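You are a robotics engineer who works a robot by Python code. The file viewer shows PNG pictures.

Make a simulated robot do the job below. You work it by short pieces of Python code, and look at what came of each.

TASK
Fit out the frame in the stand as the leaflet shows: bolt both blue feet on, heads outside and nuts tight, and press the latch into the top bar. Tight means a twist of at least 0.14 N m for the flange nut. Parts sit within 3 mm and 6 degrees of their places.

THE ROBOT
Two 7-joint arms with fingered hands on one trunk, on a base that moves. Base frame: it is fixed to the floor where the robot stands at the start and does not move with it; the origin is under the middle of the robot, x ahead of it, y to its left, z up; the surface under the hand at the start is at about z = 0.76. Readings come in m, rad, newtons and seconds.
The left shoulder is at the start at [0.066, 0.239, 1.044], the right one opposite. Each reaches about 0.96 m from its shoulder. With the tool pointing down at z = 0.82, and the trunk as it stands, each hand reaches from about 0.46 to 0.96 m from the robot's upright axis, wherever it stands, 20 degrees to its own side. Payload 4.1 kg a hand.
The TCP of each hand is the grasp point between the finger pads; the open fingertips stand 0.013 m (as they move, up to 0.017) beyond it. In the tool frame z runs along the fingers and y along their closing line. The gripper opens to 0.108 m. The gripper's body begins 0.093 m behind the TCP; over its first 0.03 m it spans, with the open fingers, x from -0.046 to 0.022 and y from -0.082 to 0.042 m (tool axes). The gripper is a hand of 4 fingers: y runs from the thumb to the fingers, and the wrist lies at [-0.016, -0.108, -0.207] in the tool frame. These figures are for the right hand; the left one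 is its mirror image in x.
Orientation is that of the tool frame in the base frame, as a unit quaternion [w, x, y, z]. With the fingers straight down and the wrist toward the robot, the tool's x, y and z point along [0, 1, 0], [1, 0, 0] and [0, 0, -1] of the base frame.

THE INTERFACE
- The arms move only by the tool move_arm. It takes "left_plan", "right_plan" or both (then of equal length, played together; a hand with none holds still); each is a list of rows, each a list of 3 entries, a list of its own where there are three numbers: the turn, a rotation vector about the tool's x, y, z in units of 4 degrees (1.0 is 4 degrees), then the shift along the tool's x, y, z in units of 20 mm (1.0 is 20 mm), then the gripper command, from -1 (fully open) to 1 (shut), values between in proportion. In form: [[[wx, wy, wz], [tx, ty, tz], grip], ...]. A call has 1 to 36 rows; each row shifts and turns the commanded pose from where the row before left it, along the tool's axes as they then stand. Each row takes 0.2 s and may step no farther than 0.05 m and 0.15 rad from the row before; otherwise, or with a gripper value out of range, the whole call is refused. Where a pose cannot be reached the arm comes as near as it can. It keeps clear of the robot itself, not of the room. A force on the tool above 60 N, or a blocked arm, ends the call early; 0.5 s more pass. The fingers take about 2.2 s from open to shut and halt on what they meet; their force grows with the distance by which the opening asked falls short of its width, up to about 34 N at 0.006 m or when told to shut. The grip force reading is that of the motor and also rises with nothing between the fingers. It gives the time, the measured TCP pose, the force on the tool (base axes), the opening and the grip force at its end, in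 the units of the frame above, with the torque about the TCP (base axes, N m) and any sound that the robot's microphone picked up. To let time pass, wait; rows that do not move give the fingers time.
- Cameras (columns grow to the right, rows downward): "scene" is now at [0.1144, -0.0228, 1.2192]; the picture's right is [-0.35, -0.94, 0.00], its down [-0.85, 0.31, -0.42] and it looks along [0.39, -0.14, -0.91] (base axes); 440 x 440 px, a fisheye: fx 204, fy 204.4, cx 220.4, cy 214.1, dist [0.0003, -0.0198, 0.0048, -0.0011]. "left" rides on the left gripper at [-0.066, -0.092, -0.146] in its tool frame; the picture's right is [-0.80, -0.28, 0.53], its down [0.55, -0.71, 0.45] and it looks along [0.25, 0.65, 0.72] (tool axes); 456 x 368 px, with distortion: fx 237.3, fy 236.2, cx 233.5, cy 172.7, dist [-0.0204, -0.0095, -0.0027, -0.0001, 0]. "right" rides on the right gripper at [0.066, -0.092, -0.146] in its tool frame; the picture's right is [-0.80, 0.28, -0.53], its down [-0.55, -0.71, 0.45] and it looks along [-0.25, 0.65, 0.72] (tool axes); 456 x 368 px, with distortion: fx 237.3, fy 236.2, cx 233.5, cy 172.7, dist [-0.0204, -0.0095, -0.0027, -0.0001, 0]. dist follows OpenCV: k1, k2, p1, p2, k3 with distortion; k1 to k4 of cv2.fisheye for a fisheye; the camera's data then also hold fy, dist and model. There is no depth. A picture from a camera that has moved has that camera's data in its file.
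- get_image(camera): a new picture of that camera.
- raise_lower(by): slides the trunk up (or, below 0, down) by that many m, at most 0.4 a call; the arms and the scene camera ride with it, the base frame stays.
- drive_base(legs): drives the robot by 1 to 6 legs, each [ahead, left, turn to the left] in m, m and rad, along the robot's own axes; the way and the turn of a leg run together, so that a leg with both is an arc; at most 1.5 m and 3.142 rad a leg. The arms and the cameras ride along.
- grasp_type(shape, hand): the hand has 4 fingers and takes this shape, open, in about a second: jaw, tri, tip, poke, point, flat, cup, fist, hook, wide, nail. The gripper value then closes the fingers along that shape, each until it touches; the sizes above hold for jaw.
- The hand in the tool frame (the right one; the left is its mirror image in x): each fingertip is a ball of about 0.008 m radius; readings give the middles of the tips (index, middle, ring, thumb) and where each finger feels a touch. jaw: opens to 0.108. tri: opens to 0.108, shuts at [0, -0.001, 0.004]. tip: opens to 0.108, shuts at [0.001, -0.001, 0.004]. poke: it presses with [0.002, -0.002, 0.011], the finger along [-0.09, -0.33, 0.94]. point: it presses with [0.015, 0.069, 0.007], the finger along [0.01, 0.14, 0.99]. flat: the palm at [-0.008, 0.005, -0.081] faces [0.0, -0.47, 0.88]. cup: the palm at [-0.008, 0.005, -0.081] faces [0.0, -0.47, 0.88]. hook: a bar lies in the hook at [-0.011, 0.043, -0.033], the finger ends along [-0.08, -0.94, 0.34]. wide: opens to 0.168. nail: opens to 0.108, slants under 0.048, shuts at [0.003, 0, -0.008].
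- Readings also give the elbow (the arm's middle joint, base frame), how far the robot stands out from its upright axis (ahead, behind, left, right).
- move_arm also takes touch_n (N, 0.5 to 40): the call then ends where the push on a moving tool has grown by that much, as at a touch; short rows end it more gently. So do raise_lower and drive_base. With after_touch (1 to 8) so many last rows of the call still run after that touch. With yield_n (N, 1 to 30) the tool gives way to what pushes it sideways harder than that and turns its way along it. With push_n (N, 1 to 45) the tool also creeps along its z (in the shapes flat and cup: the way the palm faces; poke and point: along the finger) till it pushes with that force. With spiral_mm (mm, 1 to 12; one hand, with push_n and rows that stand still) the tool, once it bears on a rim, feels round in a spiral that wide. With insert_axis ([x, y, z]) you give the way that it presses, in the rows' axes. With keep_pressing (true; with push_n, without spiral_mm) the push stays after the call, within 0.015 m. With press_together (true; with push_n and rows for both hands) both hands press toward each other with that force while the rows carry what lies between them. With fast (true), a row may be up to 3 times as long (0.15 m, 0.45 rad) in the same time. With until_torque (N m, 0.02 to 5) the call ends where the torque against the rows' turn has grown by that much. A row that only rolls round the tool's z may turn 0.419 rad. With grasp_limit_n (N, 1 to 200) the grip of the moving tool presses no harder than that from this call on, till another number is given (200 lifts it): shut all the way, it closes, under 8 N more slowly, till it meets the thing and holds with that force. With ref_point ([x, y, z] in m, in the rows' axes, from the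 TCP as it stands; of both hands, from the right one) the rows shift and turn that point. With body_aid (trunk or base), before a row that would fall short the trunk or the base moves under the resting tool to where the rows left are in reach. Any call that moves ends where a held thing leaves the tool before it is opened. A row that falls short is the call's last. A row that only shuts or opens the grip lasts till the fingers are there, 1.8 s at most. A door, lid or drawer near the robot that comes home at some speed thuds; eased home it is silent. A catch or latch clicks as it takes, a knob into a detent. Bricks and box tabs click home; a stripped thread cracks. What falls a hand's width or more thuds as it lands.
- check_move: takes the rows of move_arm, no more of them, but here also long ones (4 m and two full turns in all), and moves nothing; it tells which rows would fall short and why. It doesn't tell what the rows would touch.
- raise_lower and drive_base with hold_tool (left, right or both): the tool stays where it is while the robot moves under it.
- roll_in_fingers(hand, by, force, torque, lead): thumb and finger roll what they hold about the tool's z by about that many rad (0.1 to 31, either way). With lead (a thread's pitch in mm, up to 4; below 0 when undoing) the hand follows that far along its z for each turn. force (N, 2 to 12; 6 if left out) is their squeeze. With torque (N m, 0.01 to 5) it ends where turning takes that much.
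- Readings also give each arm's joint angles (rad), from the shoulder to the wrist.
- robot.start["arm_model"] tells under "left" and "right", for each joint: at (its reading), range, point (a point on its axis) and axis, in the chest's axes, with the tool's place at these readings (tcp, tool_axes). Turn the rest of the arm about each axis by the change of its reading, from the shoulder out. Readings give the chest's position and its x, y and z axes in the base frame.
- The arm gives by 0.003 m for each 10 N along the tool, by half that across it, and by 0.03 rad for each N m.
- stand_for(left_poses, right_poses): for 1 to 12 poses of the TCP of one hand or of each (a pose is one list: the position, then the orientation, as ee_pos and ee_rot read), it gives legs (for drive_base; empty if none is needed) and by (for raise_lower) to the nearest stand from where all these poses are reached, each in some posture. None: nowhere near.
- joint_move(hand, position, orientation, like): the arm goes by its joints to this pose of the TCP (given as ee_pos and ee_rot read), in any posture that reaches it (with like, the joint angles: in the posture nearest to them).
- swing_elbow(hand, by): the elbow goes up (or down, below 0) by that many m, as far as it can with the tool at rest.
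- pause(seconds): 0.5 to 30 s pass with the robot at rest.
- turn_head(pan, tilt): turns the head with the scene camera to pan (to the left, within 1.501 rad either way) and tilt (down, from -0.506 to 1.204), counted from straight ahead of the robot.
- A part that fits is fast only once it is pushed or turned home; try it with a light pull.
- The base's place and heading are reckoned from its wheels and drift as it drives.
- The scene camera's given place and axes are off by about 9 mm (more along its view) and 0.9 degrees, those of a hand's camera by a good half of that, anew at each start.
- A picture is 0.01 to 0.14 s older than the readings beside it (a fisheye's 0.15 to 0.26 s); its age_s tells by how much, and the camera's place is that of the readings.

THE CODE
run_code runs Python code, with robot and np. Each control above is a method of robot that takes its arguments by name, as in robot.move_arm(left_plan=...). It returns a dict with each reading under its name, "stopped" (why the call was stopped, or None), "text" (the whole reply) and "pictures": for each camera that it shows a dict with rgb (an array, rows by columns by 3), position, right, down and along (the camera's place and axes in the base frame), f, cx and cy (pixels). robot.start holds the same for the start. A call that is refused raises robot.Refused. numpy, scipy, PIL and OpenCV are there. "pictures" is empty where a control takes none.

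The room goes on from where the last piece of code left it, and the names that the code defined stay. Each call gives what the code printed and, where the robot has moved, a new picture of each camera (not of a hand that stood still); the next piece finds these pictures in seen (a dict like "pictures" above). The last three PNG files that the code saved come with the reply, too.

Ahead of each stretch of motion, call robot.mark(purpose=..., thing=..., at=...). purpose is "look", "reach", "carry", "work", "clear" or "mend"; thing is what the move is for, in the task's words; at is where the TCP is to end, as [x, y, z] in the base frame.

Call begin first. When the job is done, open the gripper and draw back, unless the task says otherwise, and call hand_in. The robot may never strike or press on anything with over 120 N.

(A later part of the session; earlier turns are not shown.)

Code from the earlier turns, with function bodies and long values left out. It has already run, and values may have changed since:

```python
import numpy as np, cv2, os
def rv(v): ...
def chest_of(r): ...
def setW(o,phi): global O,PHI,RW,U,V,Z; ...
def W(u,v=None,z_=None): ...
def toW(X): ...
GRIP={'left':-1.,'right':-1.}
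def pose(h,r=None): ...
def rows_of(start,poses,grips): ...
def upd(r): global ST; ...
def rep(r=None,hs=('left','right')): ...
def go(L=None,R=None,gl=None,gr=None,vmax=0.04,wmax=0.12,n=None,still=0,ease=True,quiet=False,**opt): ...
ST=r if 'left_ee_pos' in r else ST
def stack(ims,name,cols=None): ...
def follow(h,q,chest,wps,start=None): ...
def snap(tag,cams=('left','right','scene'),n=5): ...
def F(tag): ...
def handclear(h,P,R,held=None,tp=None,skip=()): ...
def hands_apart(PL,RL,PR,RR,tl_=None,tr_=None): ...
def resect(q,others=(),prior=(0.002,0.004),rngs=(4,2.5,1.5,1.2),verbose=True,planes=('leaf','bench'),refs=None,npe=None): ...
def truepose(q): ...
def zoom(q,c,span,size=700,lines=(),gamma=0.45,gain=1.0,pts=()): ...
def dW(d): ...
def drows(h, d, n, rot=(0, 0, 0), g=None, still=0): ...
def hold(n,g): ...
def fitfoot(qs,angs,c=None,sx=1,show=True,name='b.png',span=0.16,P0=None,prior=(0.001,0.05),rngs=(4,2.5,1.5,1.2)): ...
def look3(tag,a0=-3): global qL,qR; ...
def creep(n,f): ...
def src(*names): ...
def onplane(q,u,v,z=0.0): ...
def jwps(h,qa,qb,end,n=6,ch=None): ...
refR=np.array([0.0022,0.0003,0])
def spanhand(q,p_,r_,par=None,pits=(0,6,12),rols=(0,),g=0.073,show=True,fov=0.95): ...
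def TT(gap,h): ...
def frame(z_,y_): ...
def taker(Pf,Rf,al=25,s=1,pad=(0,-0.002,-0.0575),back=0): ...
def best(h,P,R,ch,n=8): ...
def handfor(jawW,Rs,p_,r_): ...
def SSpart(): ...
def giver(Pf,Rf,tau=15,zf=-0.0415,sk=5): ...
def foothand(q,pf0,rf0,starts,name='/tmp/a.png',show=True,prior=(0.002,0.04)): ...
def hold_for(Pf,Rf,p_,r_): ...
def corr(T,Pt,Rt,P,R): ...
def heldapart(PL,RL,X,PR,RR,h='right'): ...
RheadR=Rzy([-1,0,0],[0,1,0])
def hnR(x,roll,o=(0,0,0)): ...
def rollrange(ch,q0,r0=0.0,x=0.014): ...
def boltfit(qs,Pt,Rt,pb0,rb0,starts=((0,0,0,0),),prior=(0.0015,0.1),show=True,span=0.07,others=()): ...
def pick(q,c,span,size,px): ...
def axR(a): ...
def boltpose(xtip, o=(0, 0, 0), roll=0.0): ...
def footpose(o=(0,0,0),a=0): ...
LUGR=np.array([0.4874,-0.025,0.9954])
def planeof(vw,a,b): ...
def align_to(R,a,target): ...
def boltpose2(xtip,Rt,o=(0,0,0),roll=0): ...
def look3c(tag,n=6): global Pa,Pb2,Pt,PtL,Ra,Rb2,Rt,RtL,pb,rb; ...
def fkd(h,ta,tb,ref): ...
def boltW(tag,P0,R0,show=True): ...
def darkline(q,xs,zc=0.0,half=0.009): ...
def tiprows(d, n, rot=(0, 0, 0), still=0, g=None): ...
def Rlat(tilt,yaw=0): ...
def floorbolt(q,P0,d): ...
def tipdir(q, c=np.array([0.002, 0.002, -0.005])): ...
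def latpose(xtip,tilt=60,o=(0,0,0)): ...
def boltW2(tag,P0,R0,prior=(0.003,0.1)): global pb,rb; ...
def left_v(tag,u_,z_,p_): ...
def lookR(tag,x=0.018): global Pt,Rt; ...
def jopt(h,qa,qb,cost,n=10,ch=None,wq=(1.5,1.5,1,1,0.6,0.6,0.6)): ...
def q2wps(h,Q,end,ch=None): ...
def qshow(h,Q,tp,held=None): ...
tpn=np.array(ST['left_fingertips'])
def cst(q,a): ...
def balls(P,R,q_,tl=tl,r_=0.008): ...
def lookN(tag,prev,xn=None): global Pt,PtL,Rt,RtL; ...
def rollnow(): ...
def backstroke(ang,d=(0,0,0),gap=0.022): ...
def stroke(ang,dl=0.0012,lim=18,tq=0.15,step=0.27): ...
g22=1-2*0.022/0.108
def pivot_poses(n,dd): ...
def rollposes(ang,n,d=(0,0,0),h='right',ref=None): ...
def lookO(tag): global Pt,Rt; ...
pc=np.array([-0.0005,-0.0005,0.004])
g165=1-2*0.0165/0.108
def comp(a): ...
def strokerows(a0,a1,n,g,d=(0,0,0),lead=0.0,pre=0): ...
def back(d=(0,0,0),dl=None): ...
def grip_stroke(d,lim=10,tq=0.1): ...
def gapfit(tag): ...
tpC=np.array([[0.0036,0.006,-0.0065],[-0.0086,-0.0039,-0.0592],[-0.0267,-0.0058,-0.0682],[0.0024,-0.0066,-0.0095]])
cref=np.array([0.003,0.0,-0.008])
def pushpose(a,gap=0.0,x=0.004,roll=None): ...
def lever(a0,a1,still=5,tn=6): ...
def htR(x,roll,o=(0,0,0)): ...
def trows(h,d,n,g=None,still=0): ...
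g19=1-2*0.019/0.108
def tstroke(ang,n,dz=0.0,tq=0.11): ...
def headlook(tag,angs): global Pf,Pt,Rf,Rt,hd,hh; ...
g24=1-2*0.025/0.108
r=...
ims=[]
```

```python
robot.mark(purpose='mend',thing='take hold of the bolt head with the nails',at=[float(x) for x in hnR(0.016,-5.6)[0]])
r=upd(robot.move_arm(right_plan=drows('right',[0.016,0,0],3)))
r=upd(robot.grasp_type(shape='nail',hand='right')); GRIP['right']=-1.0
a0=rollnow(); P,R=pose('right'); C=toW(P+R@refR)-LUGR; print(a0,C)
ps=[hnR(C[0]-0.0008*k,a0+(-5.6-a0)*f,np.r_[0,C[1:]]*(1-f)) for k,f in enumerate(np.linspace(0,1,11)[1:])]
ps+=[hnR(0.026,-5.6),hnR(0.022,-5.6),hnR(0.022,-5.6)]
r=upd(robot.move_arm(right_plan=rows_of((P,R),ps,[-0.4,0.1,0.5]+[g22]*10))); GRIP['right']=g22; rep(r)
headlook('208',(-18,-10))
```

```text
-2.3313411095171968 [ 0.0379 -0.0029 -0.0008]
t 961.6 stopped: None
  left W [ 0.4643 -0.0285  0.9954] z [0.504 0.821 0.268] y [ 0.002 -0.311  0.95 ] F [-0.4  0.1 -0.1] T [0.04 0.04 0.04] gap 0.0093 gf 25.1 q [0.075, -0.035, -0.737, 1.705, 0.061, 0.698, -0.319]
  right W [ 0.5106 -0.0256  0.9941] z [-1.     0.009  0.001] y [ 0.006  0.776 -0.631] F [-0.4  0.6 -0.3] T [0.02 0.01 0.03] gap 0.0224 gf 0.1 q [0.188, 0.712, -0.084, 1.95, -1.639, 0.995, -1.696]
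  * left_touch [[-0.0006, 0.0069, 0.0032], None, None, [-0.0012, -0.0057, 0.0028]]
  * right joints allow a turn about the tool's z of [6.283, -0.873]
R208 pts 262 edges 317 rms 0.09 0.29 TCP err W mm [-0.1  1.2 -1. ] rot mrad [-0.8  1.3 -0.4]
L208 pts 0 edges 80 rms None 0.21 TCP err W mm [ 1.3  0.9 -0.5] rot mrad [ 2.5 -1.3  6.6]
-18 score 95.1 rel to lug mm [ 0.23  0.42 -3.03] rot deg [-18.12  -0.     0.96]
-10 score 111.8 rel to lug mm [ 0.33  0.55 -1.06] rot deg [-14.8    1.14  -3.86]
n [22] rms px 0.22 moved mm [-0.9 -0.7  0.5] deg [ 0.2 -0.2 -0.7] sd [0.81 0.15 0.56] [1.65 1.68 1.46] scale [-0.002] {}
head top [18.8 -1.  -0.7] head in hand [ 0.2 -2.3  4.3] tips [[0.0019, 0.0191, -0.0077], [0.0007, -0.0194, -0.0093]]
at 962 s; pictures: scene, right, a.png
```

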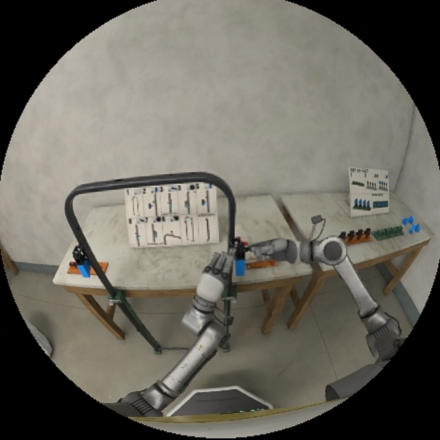

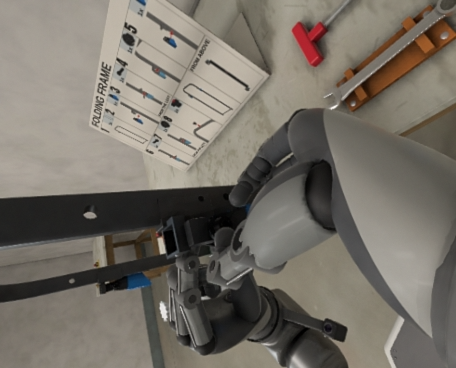

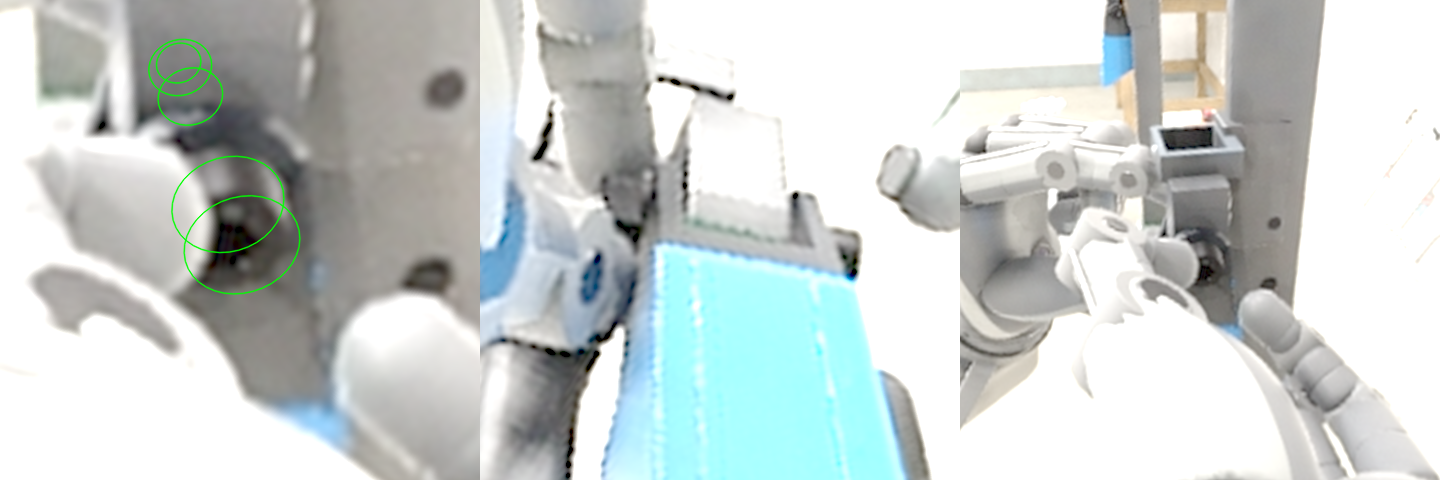

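```python
r=upd(robot.move_arm(right_plan=trows('right',[-0.0018,-0.0028,0.004],2)+trows('right',[0,0,0.0045],2,still=1)+hold(4,1.0),grasp_limit_n=18)); GRIP['right']=1.0; rep(r,['right'])
robot.mark(purpose='work',thing='screw the right bolt snug',at=[float(x) for x in pose('right')[0]])
def show2(r): print(r['stopped'],round(rollnow(),2),'R: T',(RW.T@r['right_torque']).round(2),'F',(RW.T@r['right_force']).round(1),r['right_finger_gap'],r['right_grip_force'],r.get('right_touch'),'\n   L: T',(RW.T@r['left_torque']).round(2),'F',(RW.T@r['left_force']).round(1),r['left_finger_gap'],r['left_grip_force'],r.get('left_touch'))
for a0,a1 in((-5.6,-4.0),(-4.0,-2.35),(-2.35,-0.7)):
    t=r.get('right_touch')
    if r['stopped'] or not t or not t[0] or not t[3]: break
    r=upd(robot.move_arm(right_plan=strokerows(a0,a1,8,1.0,lead=-0.001),until_torque=0.1)); show2(r)
snap('209',('right','left'),n=3)
for c_ in 'RL': resect(F(c_+'209'),verbose=False)
stack([zoom(F(c_+'209'),W(LUGR+[0,0,-0.015]),0.12,size=700,gain=1.5) for c_ in 'RL'],'/tmp/a.png',2)
```

```text
t 969.1 stopped: None
  right W [ 0.5048 -0.0289  0.9953] z [-1.     0.011  0.002] y [ 0.007  0.775 -0.632] F [4.9 1.5 1.1] T [ 0.    0.   -0.01] gap 0.004 gf 17.5 q [0.192, 0.709, -0.093, 1.963, -1.656, 0.99, -1.674]
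  * left_mean force [-1.55, -0.17, -0.04]
  * left_touch [[-0.0018, 0.0069, 0.002], None, None, [-0.0012, -0.007, 0.0037]]
  * right_mean force [1.68, 0.42, 0.11]
  * right_touch [[-0.0004, 0.0057, -0.0015], None, None, [-0.0034, -0.0061, -0.0019]]
  * right joints allow a turn about the tool's z of [6.283, -0.873]
None 2.28 R: T [ 0.08 -0.02  0.05] F [7.2 0.1 0.3] 0.0048 17.3 [[-0.0012, 0.0053, -0.0009], None, None, [-0.0011, -0.0057, -0.002]] 
   L: T [-0.04  0.05  0.05] F [-3.9  0.3  0.7] 0.0094 25.3 [[-0.0027, 0.0072, 0.0029], None, None, [-0.0009, -0.0071, 0.0037]]
None -2.35 R: T [ 0.09 -0.02  0.03] F [ 6.4 -0.  -0.3] 0.0038 18.3 [[-0.0011, 0.0066, -0.0007], None, None, [0.0023, -0.0067, -0.001]] 
   L: T [-0.06 -0.01 -0.02] F [-3.6 -0.5 -0.1] 0.0098 24.4 [[-0.0014, 0.0076, 0.0031], None, None, [-0.0007, -0.0061, 0.0026]]
None -0.7 R: T [ 0.09  0.05 -0.03] F [8.7 5.8 2.5] 0.0039 17.9 [[0.001, 0.0071, -0.0012], None, None, [0.0041, -0.0057, -0.0008]] 
   L: T [-0.09 -0.   -0.01] F [-4.  -1.  -0.5] 0.0101 24.6 [[-0.002, 0.0075, 0.0033], None, None, [-0.0013, -0.0057, 0.003]]
at 975 s; pictures: scene, right, a.png
```

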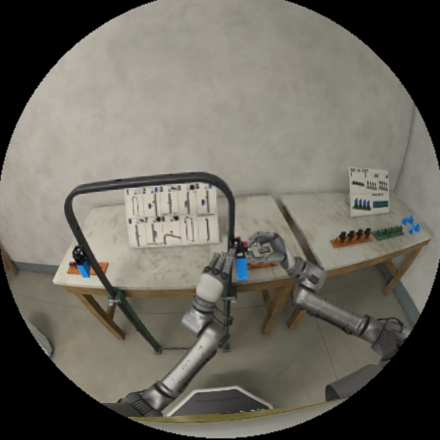

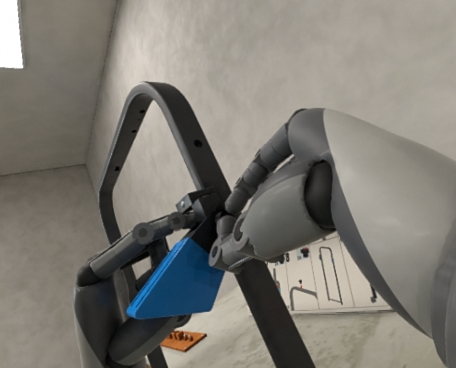

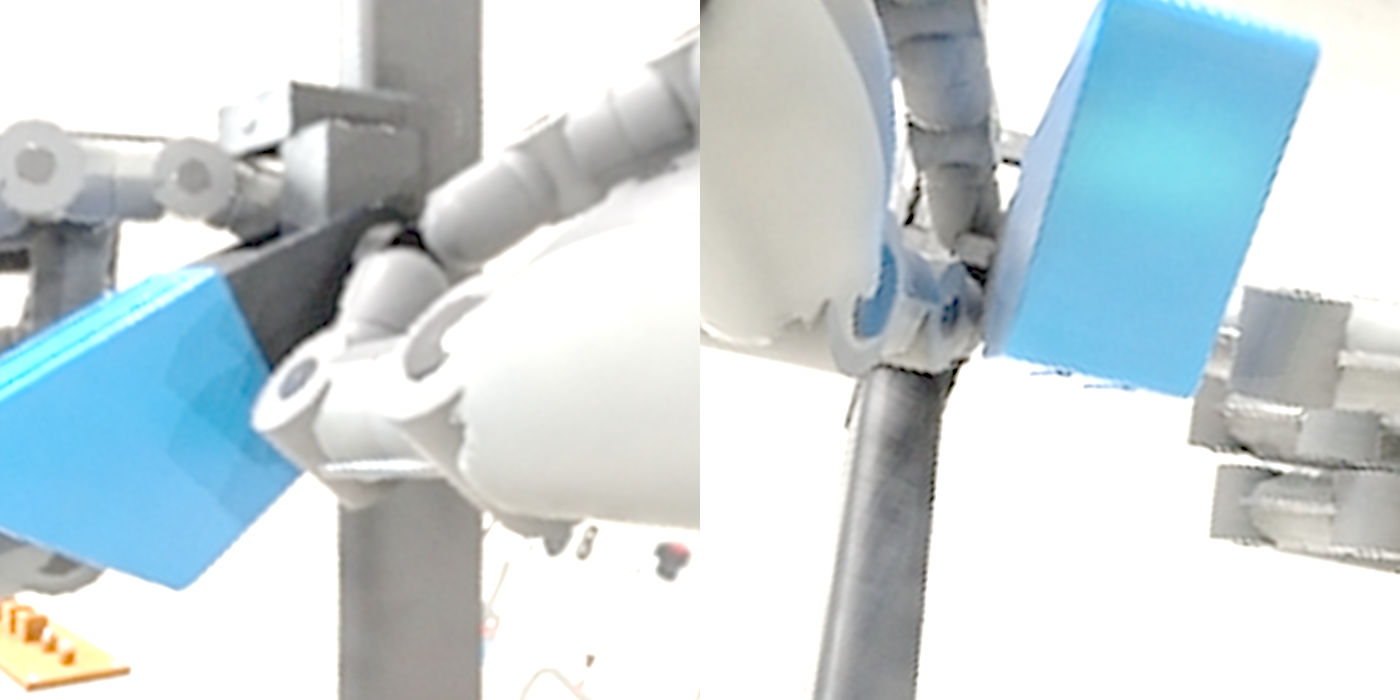

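```python
Pf,Rf=fitfoot([F('R209'),F('L209')],(-64,-56),LUGR,-1,show=False,prior=(0.001,0.08))
robot.mark(purpose='reach',thing='back edge of the right foot, as a lever',at=[float(x) for x in pushpose(-55,0.005)[0]])
r=upd(robot.move_arm(right_plan=drows('right',[0.004,0,0],2,g=g22)+drows('right',[0.018,0,0],2,g=g22))); GRIP['right']=g22
snap('210',('right','left'),n=3)
for c_ in 'RL': resect(F(c_+'210'),verbose=False)
Pf,Rf=fitfoot([F('R210'),F('L210')],(-60,-50,-40),LUGR,-1,show=True,name='a.png',prior=(0.001,0.08)); rep(r)
```

```text
-64 score 141.4 rel to lug mm [-0.47 -1.59 -1.15] rot deg [-62.39   4.07  -0.03]
-56 score 82.9 rel to lug mm [-2.5   0.44 -2.82] rot deg [-61.29  -5.    -5.34]
-60 score 81.1 rel to lug mm [-0.77  1.16 -2.52] rot deg [-60.73  -2.    -4.77]
-50 score 94.2 rel to lug mm [-1.68 -0.3  -1.89] rot deg [-51.74   0.49   2.41]
-40 score 45.6 rel to lug mm [-0.07 -0.5  -2.17] rot deg [-40.99   0.46   1.33]
t 976.7 stopped: None
  left W [ 0.4656 -0.0277  0.9953] z [0.503 0.821 0.271] y [ 0.003 -0.314  0.949] F [ 0.1  0.5 -0.3] T [-0.01 -0.01  0.  ] gap 0.0097 gf 24.5 q [0.075, -0.035, -0.737, 1.705, 0.061, 0.698, -0.319]
  right W [ 0.5233 -0.0281  0.9921] z [-1.     0.011  0.001] y [0.008 0.764 0.645] F [-0.1  0.5  0. ] T [-0.04  0.01 -0.04] gap 0.0216 gf 0.1 q [0.154, 0.845, -0.611, 1.899, 0.183, 0.579, 1.616]
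  * left_touch [[-0.0003, 0.0071, 0.0037], None, None, [-0.0015, -0.0061, 0.0031]]
  * right joints allow a turn about the tool's z of [1.571, -5.76]
at 977 s; pictures: scene, right, a.png
```

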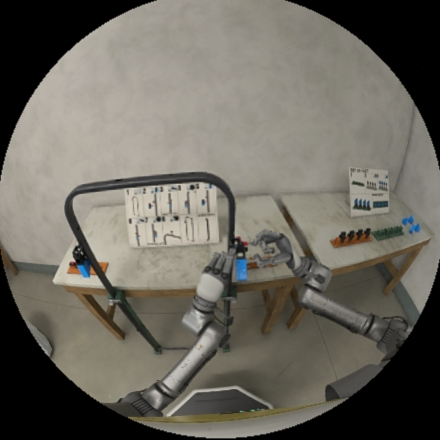

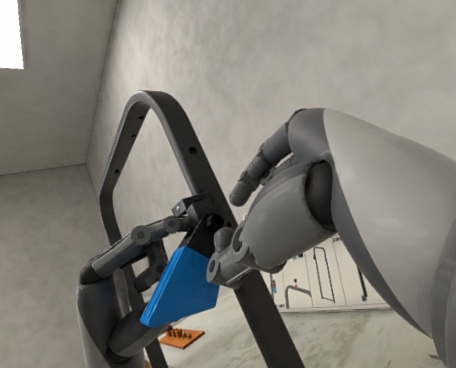

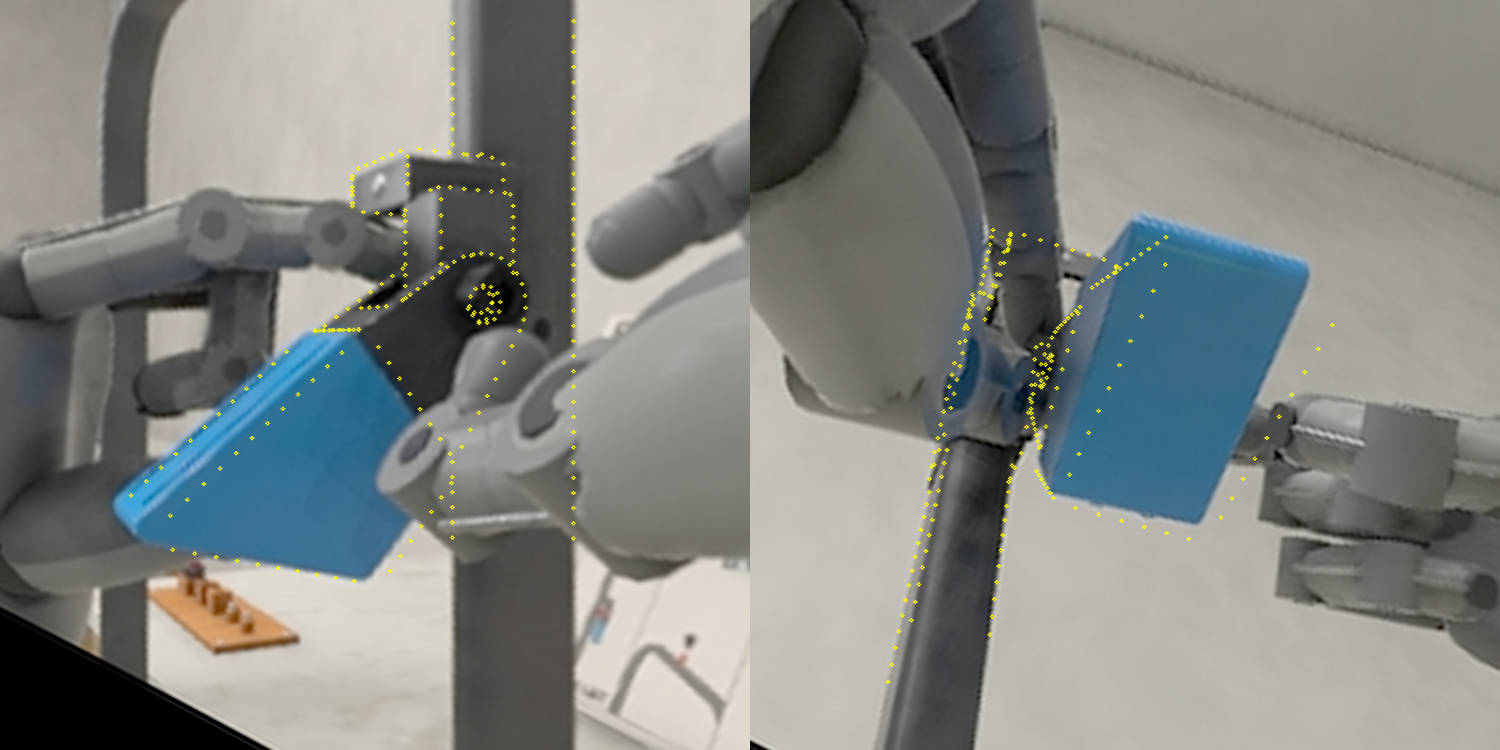

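```python
_pp=pushpose
def pushpose(a,gap=0.0,x=0.003,roll=None):
    if roll is None: roll=min(-1.55-np.radians(a)*0.8,-0.62)
    return _pp(a,gap,x,roll)
wp=[pushpose(-50,0.01,0.034),pushpose(-50,0.006)]
ch=chest_of(ST); qR=np.array(ST['right_joint angles']); PL,RL=pose('left')
chkp=wp+[pushpose(a) for a in(-65,-85,-105)]
for w_,x in zip(chkp,follow('right',qR,ch,chkp)): print(x[:3],handclear('right',*w_,tp=tpC,skip=('footR',)),hands_apart(PL,RL,*w_,tl_=tpn,tr_=tpC))
r=go(R=wp,gr=1.0,vmax=0.016,wmax=0.12,grasp_limit_n=12,quiet=True)
r=upd(robot.move_arm(left_plan=hold(2,1.0),grasp_limit_n=30)); rep(r)
robot.mark(purpose='work',thing='tighten the right nut and bolt, turning the foot against the held nut',at=[float(x) for x in pushpose(-100)[0]])
eR_=dW([0,0.0015,0.0005])
r=lever(-45,-66,tn=7)
if not r['stopped']: r=lever(-66,-80,tn=4)
snap('211',('right','left'),n=3)
for c_ in 'RL': resect(F(c_+'211'),verbose=False)
stack([zoom(F(c_+'211'),W(LUGR+[0,-0.015,-0.01]),0.12,size=700,gain=1.5) for c_ in 'RL'],'/tmp/a.png',2)
```

```text
(array([ 0.19,  0.74, -0.68,  1.67,  0.12,  0.81,  1.47]), np.float64(0.0), (np.float64(0.064), 'wr-lugR')) (0.039, 'f1-lugR') (0.0448, 'th1-f1')
(array([ 0.2 ,  0.69, -0.7 ,  1.7 ,  0.1 ,  0.75,  1.45]), np.float64(0.0), (np.float64(0.034), 'wr-lugR')) (0.0144, 'f1-postR') (0.0193, 'th1-f1')
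(array([ 0.12,  0.75, -0.68,  1.87,  0.15,  0.54,  1.56]), np.float64(0.0), (np.float64(0.038), 'wr-lugR')) (0.0135, 'f1-lugR') (0.0153, 'th0-f1')
(array([ 0.08,  0.77, -0.67,  1.95,  0.15,  0.49,  1.58]), np.float64(0.0), (np.float64(0.051), 'wr-lugR')) (0.0071, 'f1-lugR') (0.0158, 'th0-f1')
(array([ 0.06,  0.78, -0.65,  2.02,  0.14,  0.45,  1.58]), np.float64(0.0), (np.float64(0.058), 'wr-lugR')) (0.011, 'f1-lugR') (0.0233, 'th0-f1')
t 983.7 stopped: None
  left W [ 0.4656 -0.0277  0.9955] z [0.501 0.823 0.268] y [ 0.002 -0.312  0.95 ] F [-0.4 -0.3  0.2] T [-0.03  0.02  0.03] gap 0.0101 gf 29.9 q [0.077, -0.035, -0.737, 1.705, 0.061, 0.698, -0.319]
  right W [ 0.4835 -0.0276  0.9355] z [-1.     0.006  0.002] y [0.006 0.66  0.751] F [-0.  -0.2  0.6] T [ 0.02 -0.01  0.01] gap 0.0002 gf 12.3 q [0.194, 0.698, -0.698, 1.709, 0.113, 0.749, 1.447]
  * left_mean force [-0.06, 0.29, -0.29]
  * left_touch [[-0.0019, 0.0069, 0.003], None, None, [-0.0005, -0.0065, 0.0031]]
  * right_mean force [0.0, -0.19, -0.17]
  * left joints allow a turn about the tool's z of [4.189, -0.175]
-66 None F [-0.09  2.41 -0.04] r [  3. -29. -43.] twist 0.104 | left F [ 0.8 -1.1 -1.5] T [-0.12  0.01  0.02] 0.0103 30.1 [[-0.0003, 0.0081, 0.0035], None, None, [-0.0011, -0.0054, 0.0031]] None []
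-80 stopped in row 3 (right hand): the force on the tool changed by as much as was asked; the commanded pose now lies on the row's line, as far along as the tool got F [-0.45  0.89 -2.6 ] r [ 14. -16. -26.] twist 0.066 | left F [-0.2 -0.5  0.6] T [-0.06 -0.04  0.05] 0.0098 30.4 [[-0.0019, 0.008, 0.003], None, None, [-0.0006, -0.0047, 0.0031]] [[0.0082, 0.0231, -0.0185], None, None, None] []
at 988 s; pictures: scene, right, a.png
```

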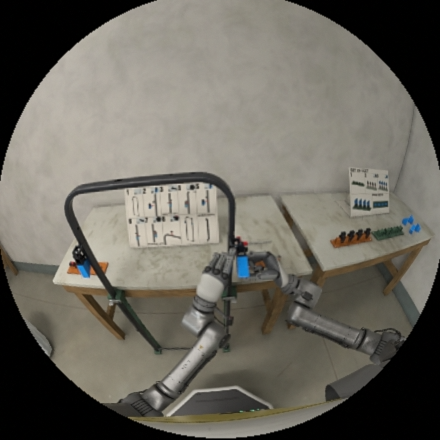

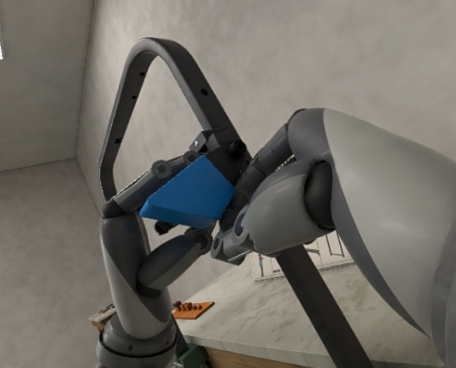

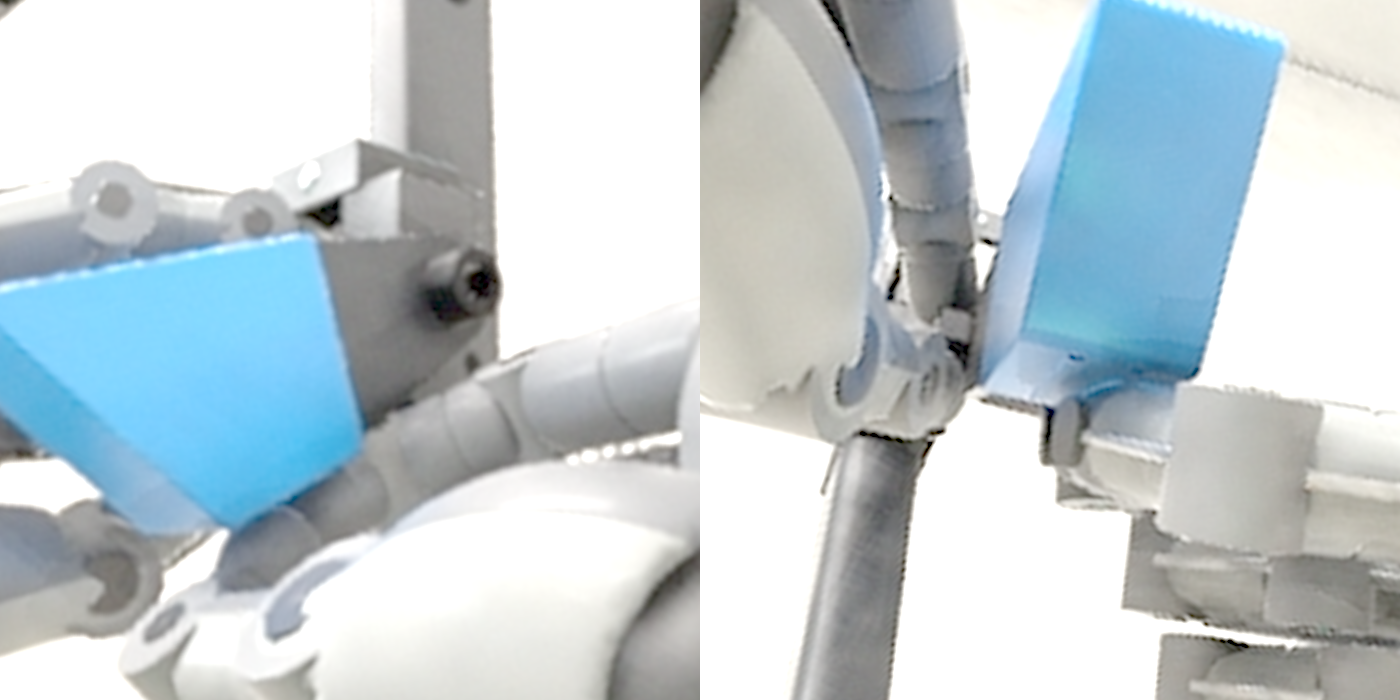

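```python
def pushpose(a,gap=0.0,x=0.004,roll=None):
    if roll is None: roll=min(-1.7-np.radians(a),-0.25)
    B=rv([np.radians(a),0,0]); c=LUGR+B@(np.array([x,0.0274,-0.0465])+(0.008+gap)*np.array([0,0.981,0.195])); R=RheadR@rv([0,0,roll]); return W(c)-R@cref,R
r=upd(robot.move_arm(left_plan=drows('left',[-0.0015,0,-0.0012],2,g=g19))); GRIP['left']=g19
ps=[pushpose(a) for a in(-62,-55,-47,-39,-31,-23,-15,-8,-3,0)]; ps=[(p-eR_*0.5,R_) for p,R_ in ps]
r=upd(robot.move_arm(right_plan=rows_of(pose('right'),ps,[1.0]*len(ps))+hold(3,1.0))); rep(r)
snap('212',('right','left'),n=4)
for c_ in 'RL': resect(F(c_+'212'))
Pf,Rf=fitfoot([F('R212'),F('L212')],(-25,-15,-7,-1),LUGR,-1,show=False,prior=(0.001,0.08))
stack([zoom(F('R212'),W(LUGR+[0,0,-0.03]),0.14,size=700,gain=1.5),zoom(F('L212'),W(LUGR+[-0.008,0,0]),0.06,size=700,gain=2.0)],'/tmp/a.png',2)
```

```text
t 995.6 stopped: stopped in row 11 (left hand): the held thing left the tool; the commanded pose is now the measured one
  left W [ 0.4642 -0.0286  0.9931] z [0.504 0.822 0.265] y [ 0.003 -0.309  0.951] F [ 0.9 -0.5 -3.2] T [0.03 0.02 0.02] gap 0.0203 gf 0.1 q [0.087, -0.007, -0.761, 1.724, 0.127, 0.689, -0.372]
  right W [0.4845 0.0089 0.9485] z [-1.     0.008  0.005] y [ 0.004 -0.054  0.999] F [-0.2 -0.1  0.6] T [0. 0. 0.] gap 0.0002 gf 11.5 q [0.457, 0.578, -0.703, 1.255, -0.052, 1.37, 1.012]
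  * left_touch [[0.0018, 0.0256, -0.001], None, None, [0.0072, -0.0186, 0.0125]]
  * right joints allow a turn about the tool's z of [4.712, -4.712]
  * stopped in row 11 (left hand) the held thing left the tool; the commanded pose is now the measured one
R212 pts 141 edges 243 rms 0.13 0.27 TCP err W mm [-0.3  0.5  1.8] rot mrad [ 2.8 -1.7  3.1]
L212 pts 0 edges 82 rms None 0.21 TCP err W mm [-0.3  0.   0.9] rot mrad [-2.1  1.4  5.5]
-25 score 85.3 rel to lug mm [ 0.46  1.74 -1.62] rot deg [-25.27   1.47   1.88]
-15 score 103.1 rel to lug mm [ 1.48  1.38 -2.3 ] rot deg [-16.86   3.25  -0.48]
-7 score 185.3 rel to lug mm [ 1.28  0.4  -2.58] rot deg [-6.17 -0.01  0.09]
-1 score 151.4 rel to lug mm [ 1.88  1.72 -1.82] rot deg [-6.49  1.65 -1.28]
at 996 s; pictures: scene, right, left, a.png
```

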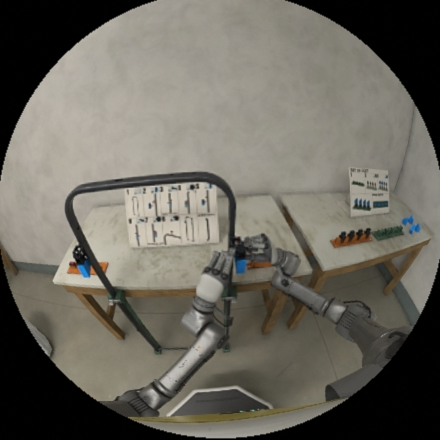

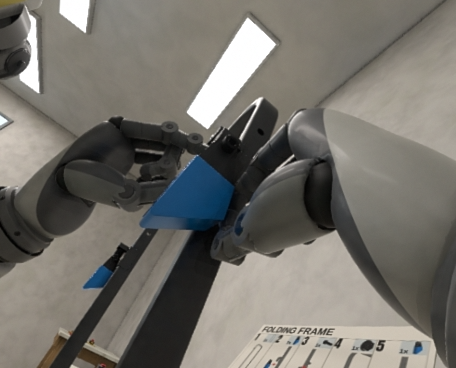

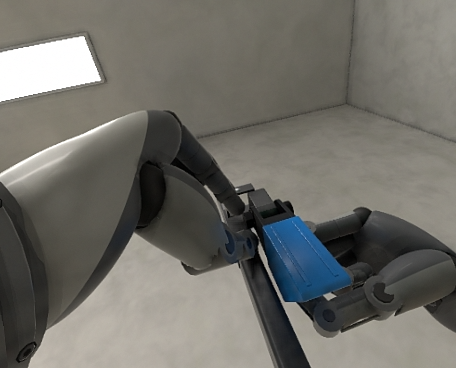

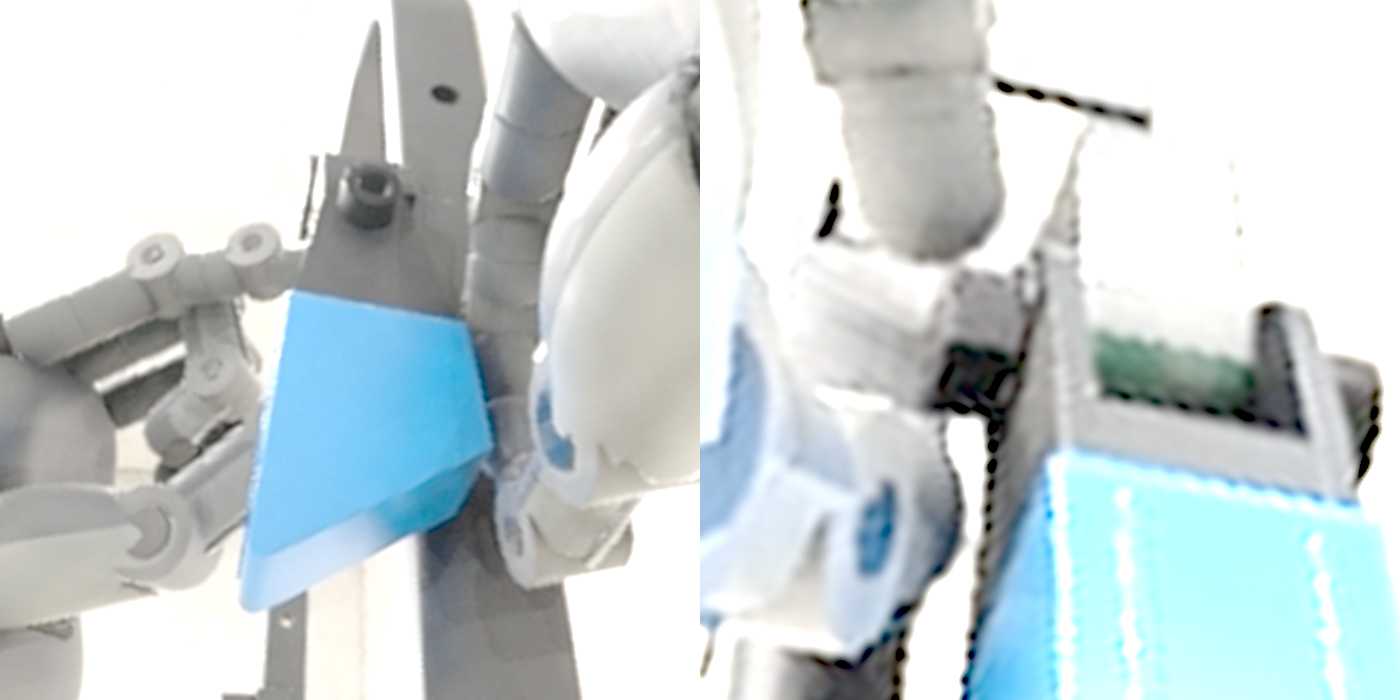

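```python
lp=drows('left',[0.001,0.0006,0.0008],1,g=g165)+drows('left',[0.0012,0.0004,0.0014],2,g=g165)+hold(4,1.0)
r=upd(robot.move_arm(left_plan=lp,grasp_limit_n=12)); GRIP['left']=1.0; rep(r,['left'])
P,R=pose('left'); print('reading pinch',((toW(P+R@pc)-LUGR)*1000).round(1))
t=r.get('left_touch')
if t and t[0] and t[3] and max(t[0][2],t[3][2])<0.0052:
    r=upd(robot.move_arm(left_plan=hold(4,1.0),grasp_limit_n=30)); rep(r,['left'])
```

```text
t 1000.8 stopped: stopped in row 3 (left hand): the held thing left the tool; the commanded pose is now the measured one
  left W [ 0.4653 -0.0281  0.9948] z [0.504 0.822 0.265] y [ 0.003 -0.309  0.951] F [ 0.1 -1.6 -3.5] T [0.03 0.05 0.02] gap 0.015 gf 0.0 q [0.087, -0.009, -0.761, 1.726, 0.127, 0.686, -0.372]
  * left_touch [[0.0006, 0.0247, -0.0013], None, None, [0.007, -0.0187, 0.0124]]
  * left joints allow a turn about the tool's z of [4.189, -0.349]
  * stopped in row 3 (left hand) the held thing left the tool; the commanded pose is now the measured one
reading pinch [-19.7   0.1  -0.1]
at 1001 s; pictures: scene, left
```

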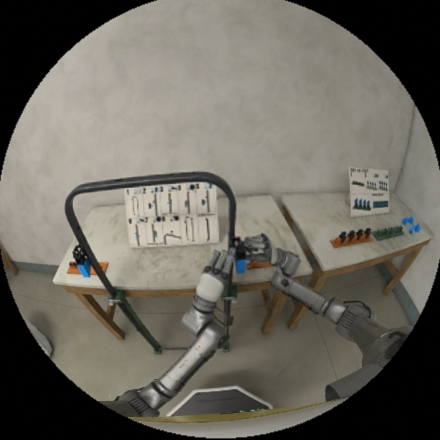

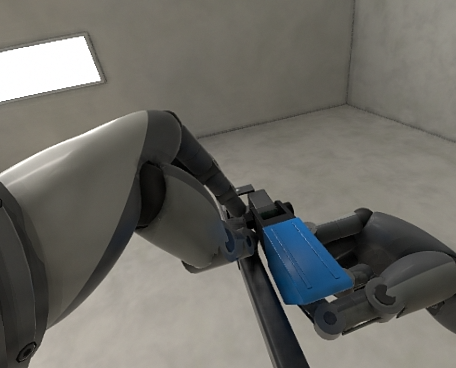

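```python
r=upd(robot.move_arm(left_plan=drows('left',[0.001,0.0008,0.0005],2,g=1.0)+hold(3,1.0),grasp_limit_n=12)); GRIP['left']=1.0; rep(r,['left'])
P,R=pose('left'); print('reading pinch',((toW(P+R@pc)-LUGR)*1000).round(1))
t=r.get('left_touch')
if not r['stopped'] and t and t[0] and t[3] and max(t[0][2],t[3][2])<0.0052:
    r=upd(robot.move_arm(left_plan=hold(4,1.0),grasp_limit_n=30)); rep(r,['left'])
```

```text
t 1009.1 stopped: None
  left W [ 0.4666 -0.0288  0.9929] z [0.502 0.822 0.268] y [ 0.001 -0.311  0.95 ] F [ -1.3  -1.  -13.6] T [ 0.15 -0.05 -0.04] gap 0.0147 gf 0.0 q [0.086, -0.007, -0.764, 1.726, 0.126, 0.691, -0.374]
  * left_mean force [-1.33, -1.67, -12.55]
  * left_touch [[0.0017, 0.0254, 0.0002], None, None, None]
  * right_mean force [0.16, 0.03, 0.0]
  * left joints allow a turn about the tool's z of [4.189, -0.349]
reading pinch [-18.4  -0.6  -2. ]
at 1009 s; pictures: scene
```

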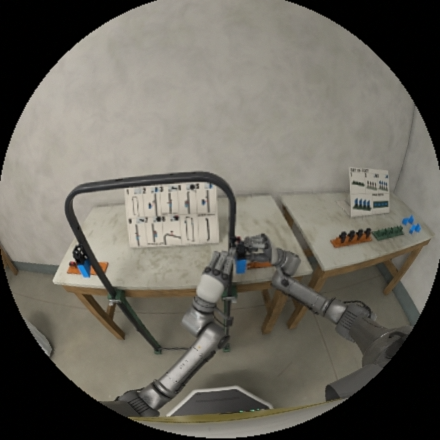

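```python
robot.mark(purpose='mend',thing='take hold of the second nut again',at=[float(x) for x in pose('left')[0]+dW([0,-0.001,-0.003])])
r=upd(robot.move_arm(left_plan=drows('left',[-0.0005,-0.0015,-0.0055],3,g=g19,still=3))); GRIP['left']=g19; rep(r,['left']); print(np.array(r['left_fingertips'])[[0,3]].tolist())
P,R=pose('left'); print('reading pinch',((toW(P+R@pc)-LUGR)*1000).round(1))
```

```text
t 1010.8 stopped: None
  left W [ 0.4664 -0.0297  0.9894] z [0.5   0.825 0.265] y [ 0.003 -0.307  0.952] F [ 0.4 -0.6 -0.3] T [0.   0.02 0.02] gap 0.019 gf 0.1 q [0.084, -0.009, -0.766, 1.716, 0.126, 0.698, -0.374]
  * left_mean force [-0.39, -0.02, -0.92]
  * right_mean force [-0.08, 0.07, -0.09]
  * left joints allow a turn about the tool's z of [3.665, -0.349]
[[-0.0007, 0.0179, 0.0057], [0.0007, -0.0197, 0.0031]]
reading pinch [-18.5  -1.5  -5.5]
at 1011 s; pictures: scene, left
```

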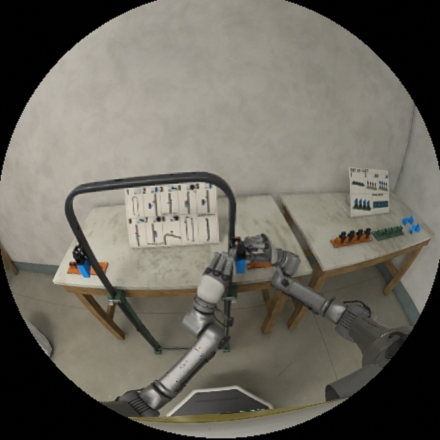

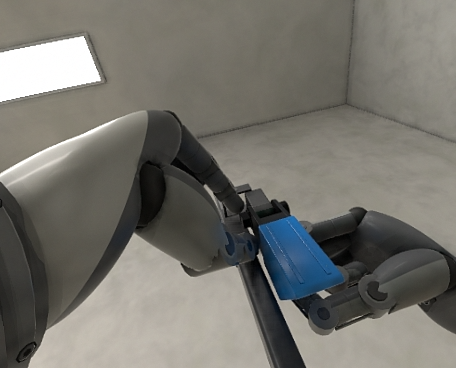

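```python
lp=drows('left',[-0.0005,0.001,0.002],1,g=g19,still=1)+hold(1,1.0)+drows('left',[0,0.001,0.0035],2,g=1.0,still=3)
r=upd(robot.move_arm(left_plan=lp,grasp_limit_n=12)); GRIP['left']=1.0; rep(r,['left']); print(np.array(r['left_fingertips'])[[0,3]].tolist())
P,R=pose('left'); print('reading pinch',((toW(P+R@pc)-LUGR)*1000).round(1))
t=r.get('left_touch')
if not r['stopped'] and t and t[0] and t[3] and max(t[0][2],t[3][2])<0.0052 and t[0][1]<0.012:
    r=upd(robot.move_arm(left_plan=hold(4,1.0),grasp_limit_n=30)); rep(r,['left'])
```

```text
t 1017.0 stopped: None
  left W [ 0.4613 -0.0256  0.9954] z [0.499 0.825 0.265] y [ 0.002 -0.307  0.952] F [-9.   0.1  0.6] T [-0.02 -0.01  0.  ] gap 0.0073 gf 0.1 q [0.087, -0.007, -0.756, 1.728, 0.127, 0.686, -0.37]
  * left_mean force [-6.23, -1.02, -0.03]
  * right_mean force [0.13, -0.42, 0.33]
  * left joints allow a turn about the tool's z of [4.189, -0.349]
[[-0.0015, 0.004, 0.002], [-0.0023, -0.006, 0.0007]]
reading pinch [-23.7   2.6   0.5]
at 1017 s; pictures: scene, left
```

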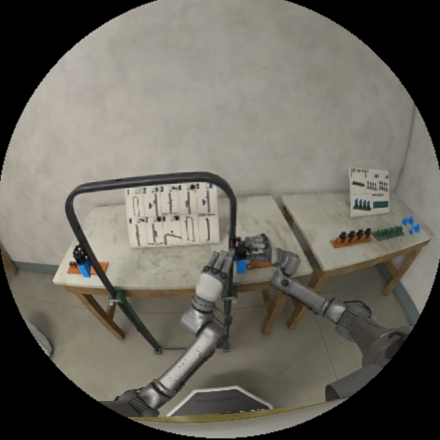

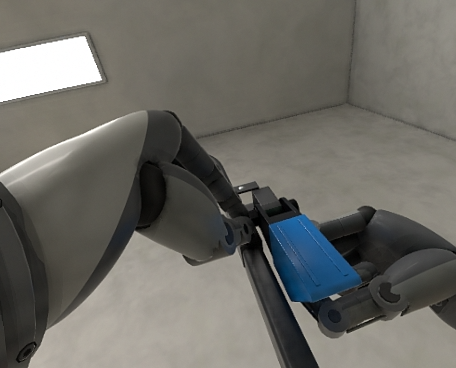

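```python
snap('213',('left',),n=5); resect(F('L213'))
for t in('L183','L184','L187','L196','L212','L213'):
    st=F(t)['st']; P,R=pose('left',st); print(t,st['left_finger_gap'],st['left_grip_force'],np.array(st['left_fingertips'])[[0,3]].tolist(),((toW(P+R@pc)-LUGR)*1000).round(1))
stack([zoom(F(t),W(LUGR+[-0.012,0,0]),0.06,size=480,gain=1.8) for t in('L183','L184','L196','L208','L212','L213')],'/tmp/a.png',3)
```

```text
L213 pts 0 edges 65 rms None 0.24 TCP err W mm [-0.2  1.9  3.5] rot mrad [-0.7 -9.2 -2.8]
L183 0.0213 0.1 [[-0.001, 0.0163, 0.0043], [0.0013, -0.0172, 0.003]] [-20.   -0.9  -3.2]
L184 0.016 9.6 [[-0.0015, 0.0113, 0.0031], [0.0008, -0.0128, 0.0017]] [-18.8  -1.2   0.5]
L187 0.0126 8.0 [[-0.0011, 0.0113, 0.0038], [0.0001, -0.0131, 0.0026]] [-17.1  -1.5  -1.3]
L196 0.0118 13.7 [[-0.0006, 0.0109, 0.0031], [-0.001, -0.012, 0.0028]] [-18.9   0.9   0.4]
L212 0.0203 0.1 [[-0.0007, 0.0149, 0.0032], [-0.0003, -0.0177, 0.0022]] [-20.8  -0.4  -1.8]
L213 0.0073 0.1 [[-0.0015, 0.004, 0.002], [-0.0023, -0.006, 0.0007]] [-23.7   2.6   0.5]
at 1021 s; pictures: a.png
```

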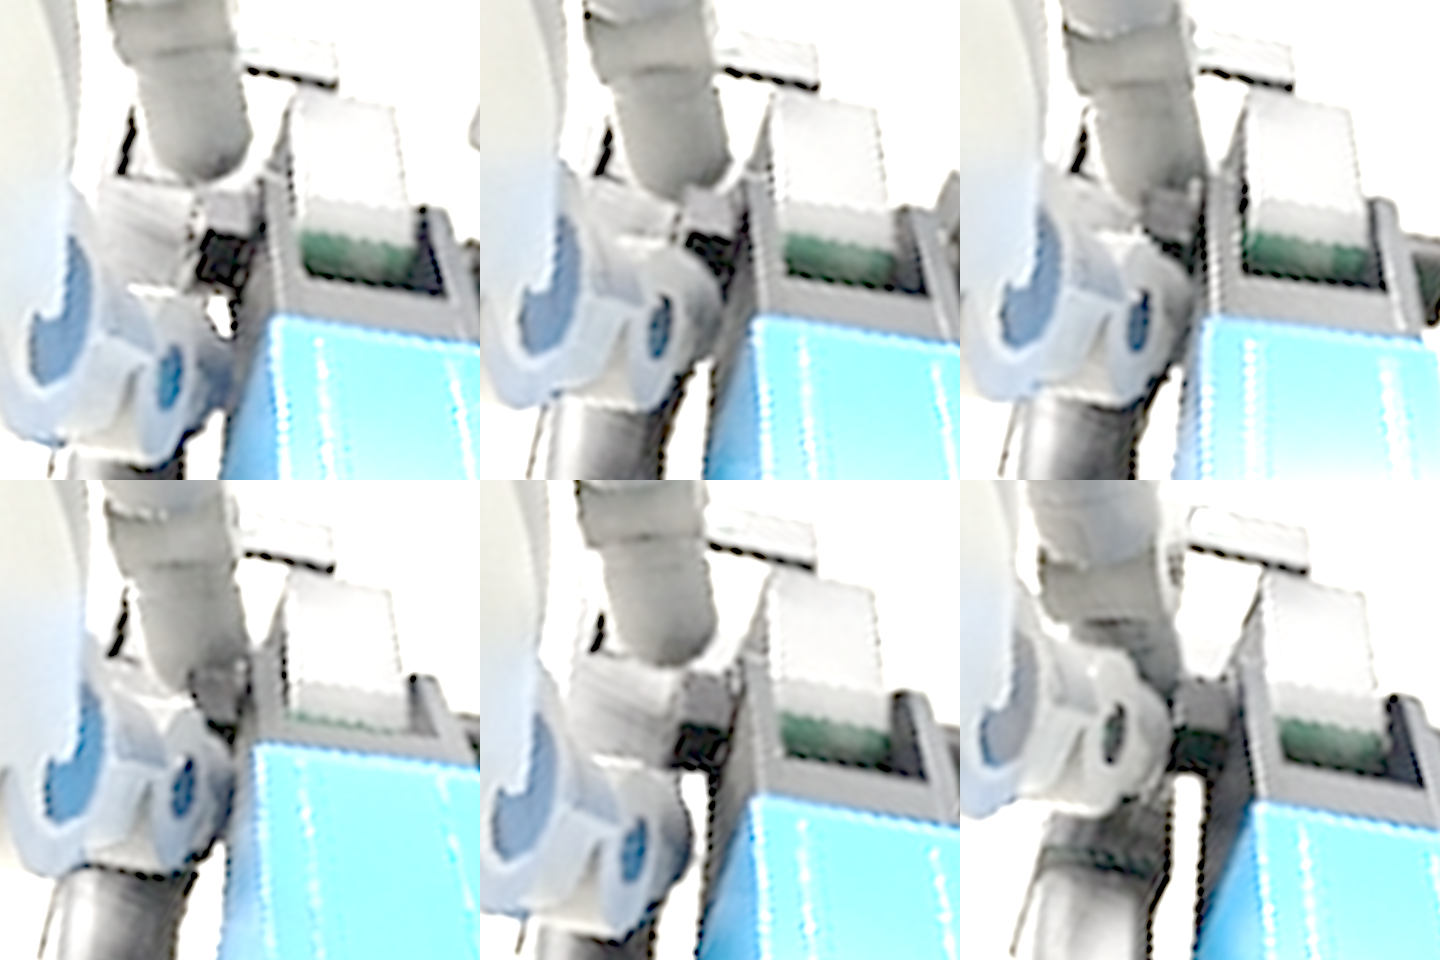

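```python
g18=1-2*0.018/0.108
r=upd(robot.move_arm(left_plan=drows('left',[-0.003,0,0],1,g=g18)+drows('left',[0,-0.001,-0.0025],1,g=g18)+drows('left',[0.0035,0,0],2,g=g18,still=3))); GRIP['left']=g18; rep(r,['left']); print(np.array(r['left_fingertips'])[[0,3]].tolist())
P,R=pose('left'); print('reading pinch',((toW(P+R@pc)-LUGR)*1000).round(1))
snap('214',('left',),n=5); resect(F('L214'))
stack([zoom(F(t),W(LUGR+[-0.012,0,0]),0.06,size=480,gain=1.8) for t in('L183','L196','L214')],'/tmp/a.png',3)
```

```text
t 1026.8 stopped: None
  left W [ 0.4644 -0.0295  0.9923] z [0.505 0.821 0.266] y [ 0.001 -0.308  0.951] F [-0.7 -1.  -1.5] T [ 0.04 -0.01  0.01] gap 0.0144 gf 0.1 q [0.087, -0.007, -0.761, 1.723, 0.126, 0.691, -0.37]
  * left_mean force [-0.43, -1.17, -0.37]
  * left_touch [[0.0009, 0.027, -0.0014], None, None, [0.0071, -0.0176, 0.0124]]
  * right_mean force [0.1, -0.07, -0.02]
  * left joints allow a turn about the tool's z of [4.189, -0.349]
[[-0.0002, 0.0151, 0.0052], [-0.0006, -0.0162, 0.0031]]
reading pinch [-20.5  -1.3  -2.6]
L214 pts 0 edges 78 rms None 0.24 TCP err W mm [0.9 4.  4.4] rot mrad [-0.1 -7.5  5.2]
at 1027 s; pictures: scene, left, a.png
```

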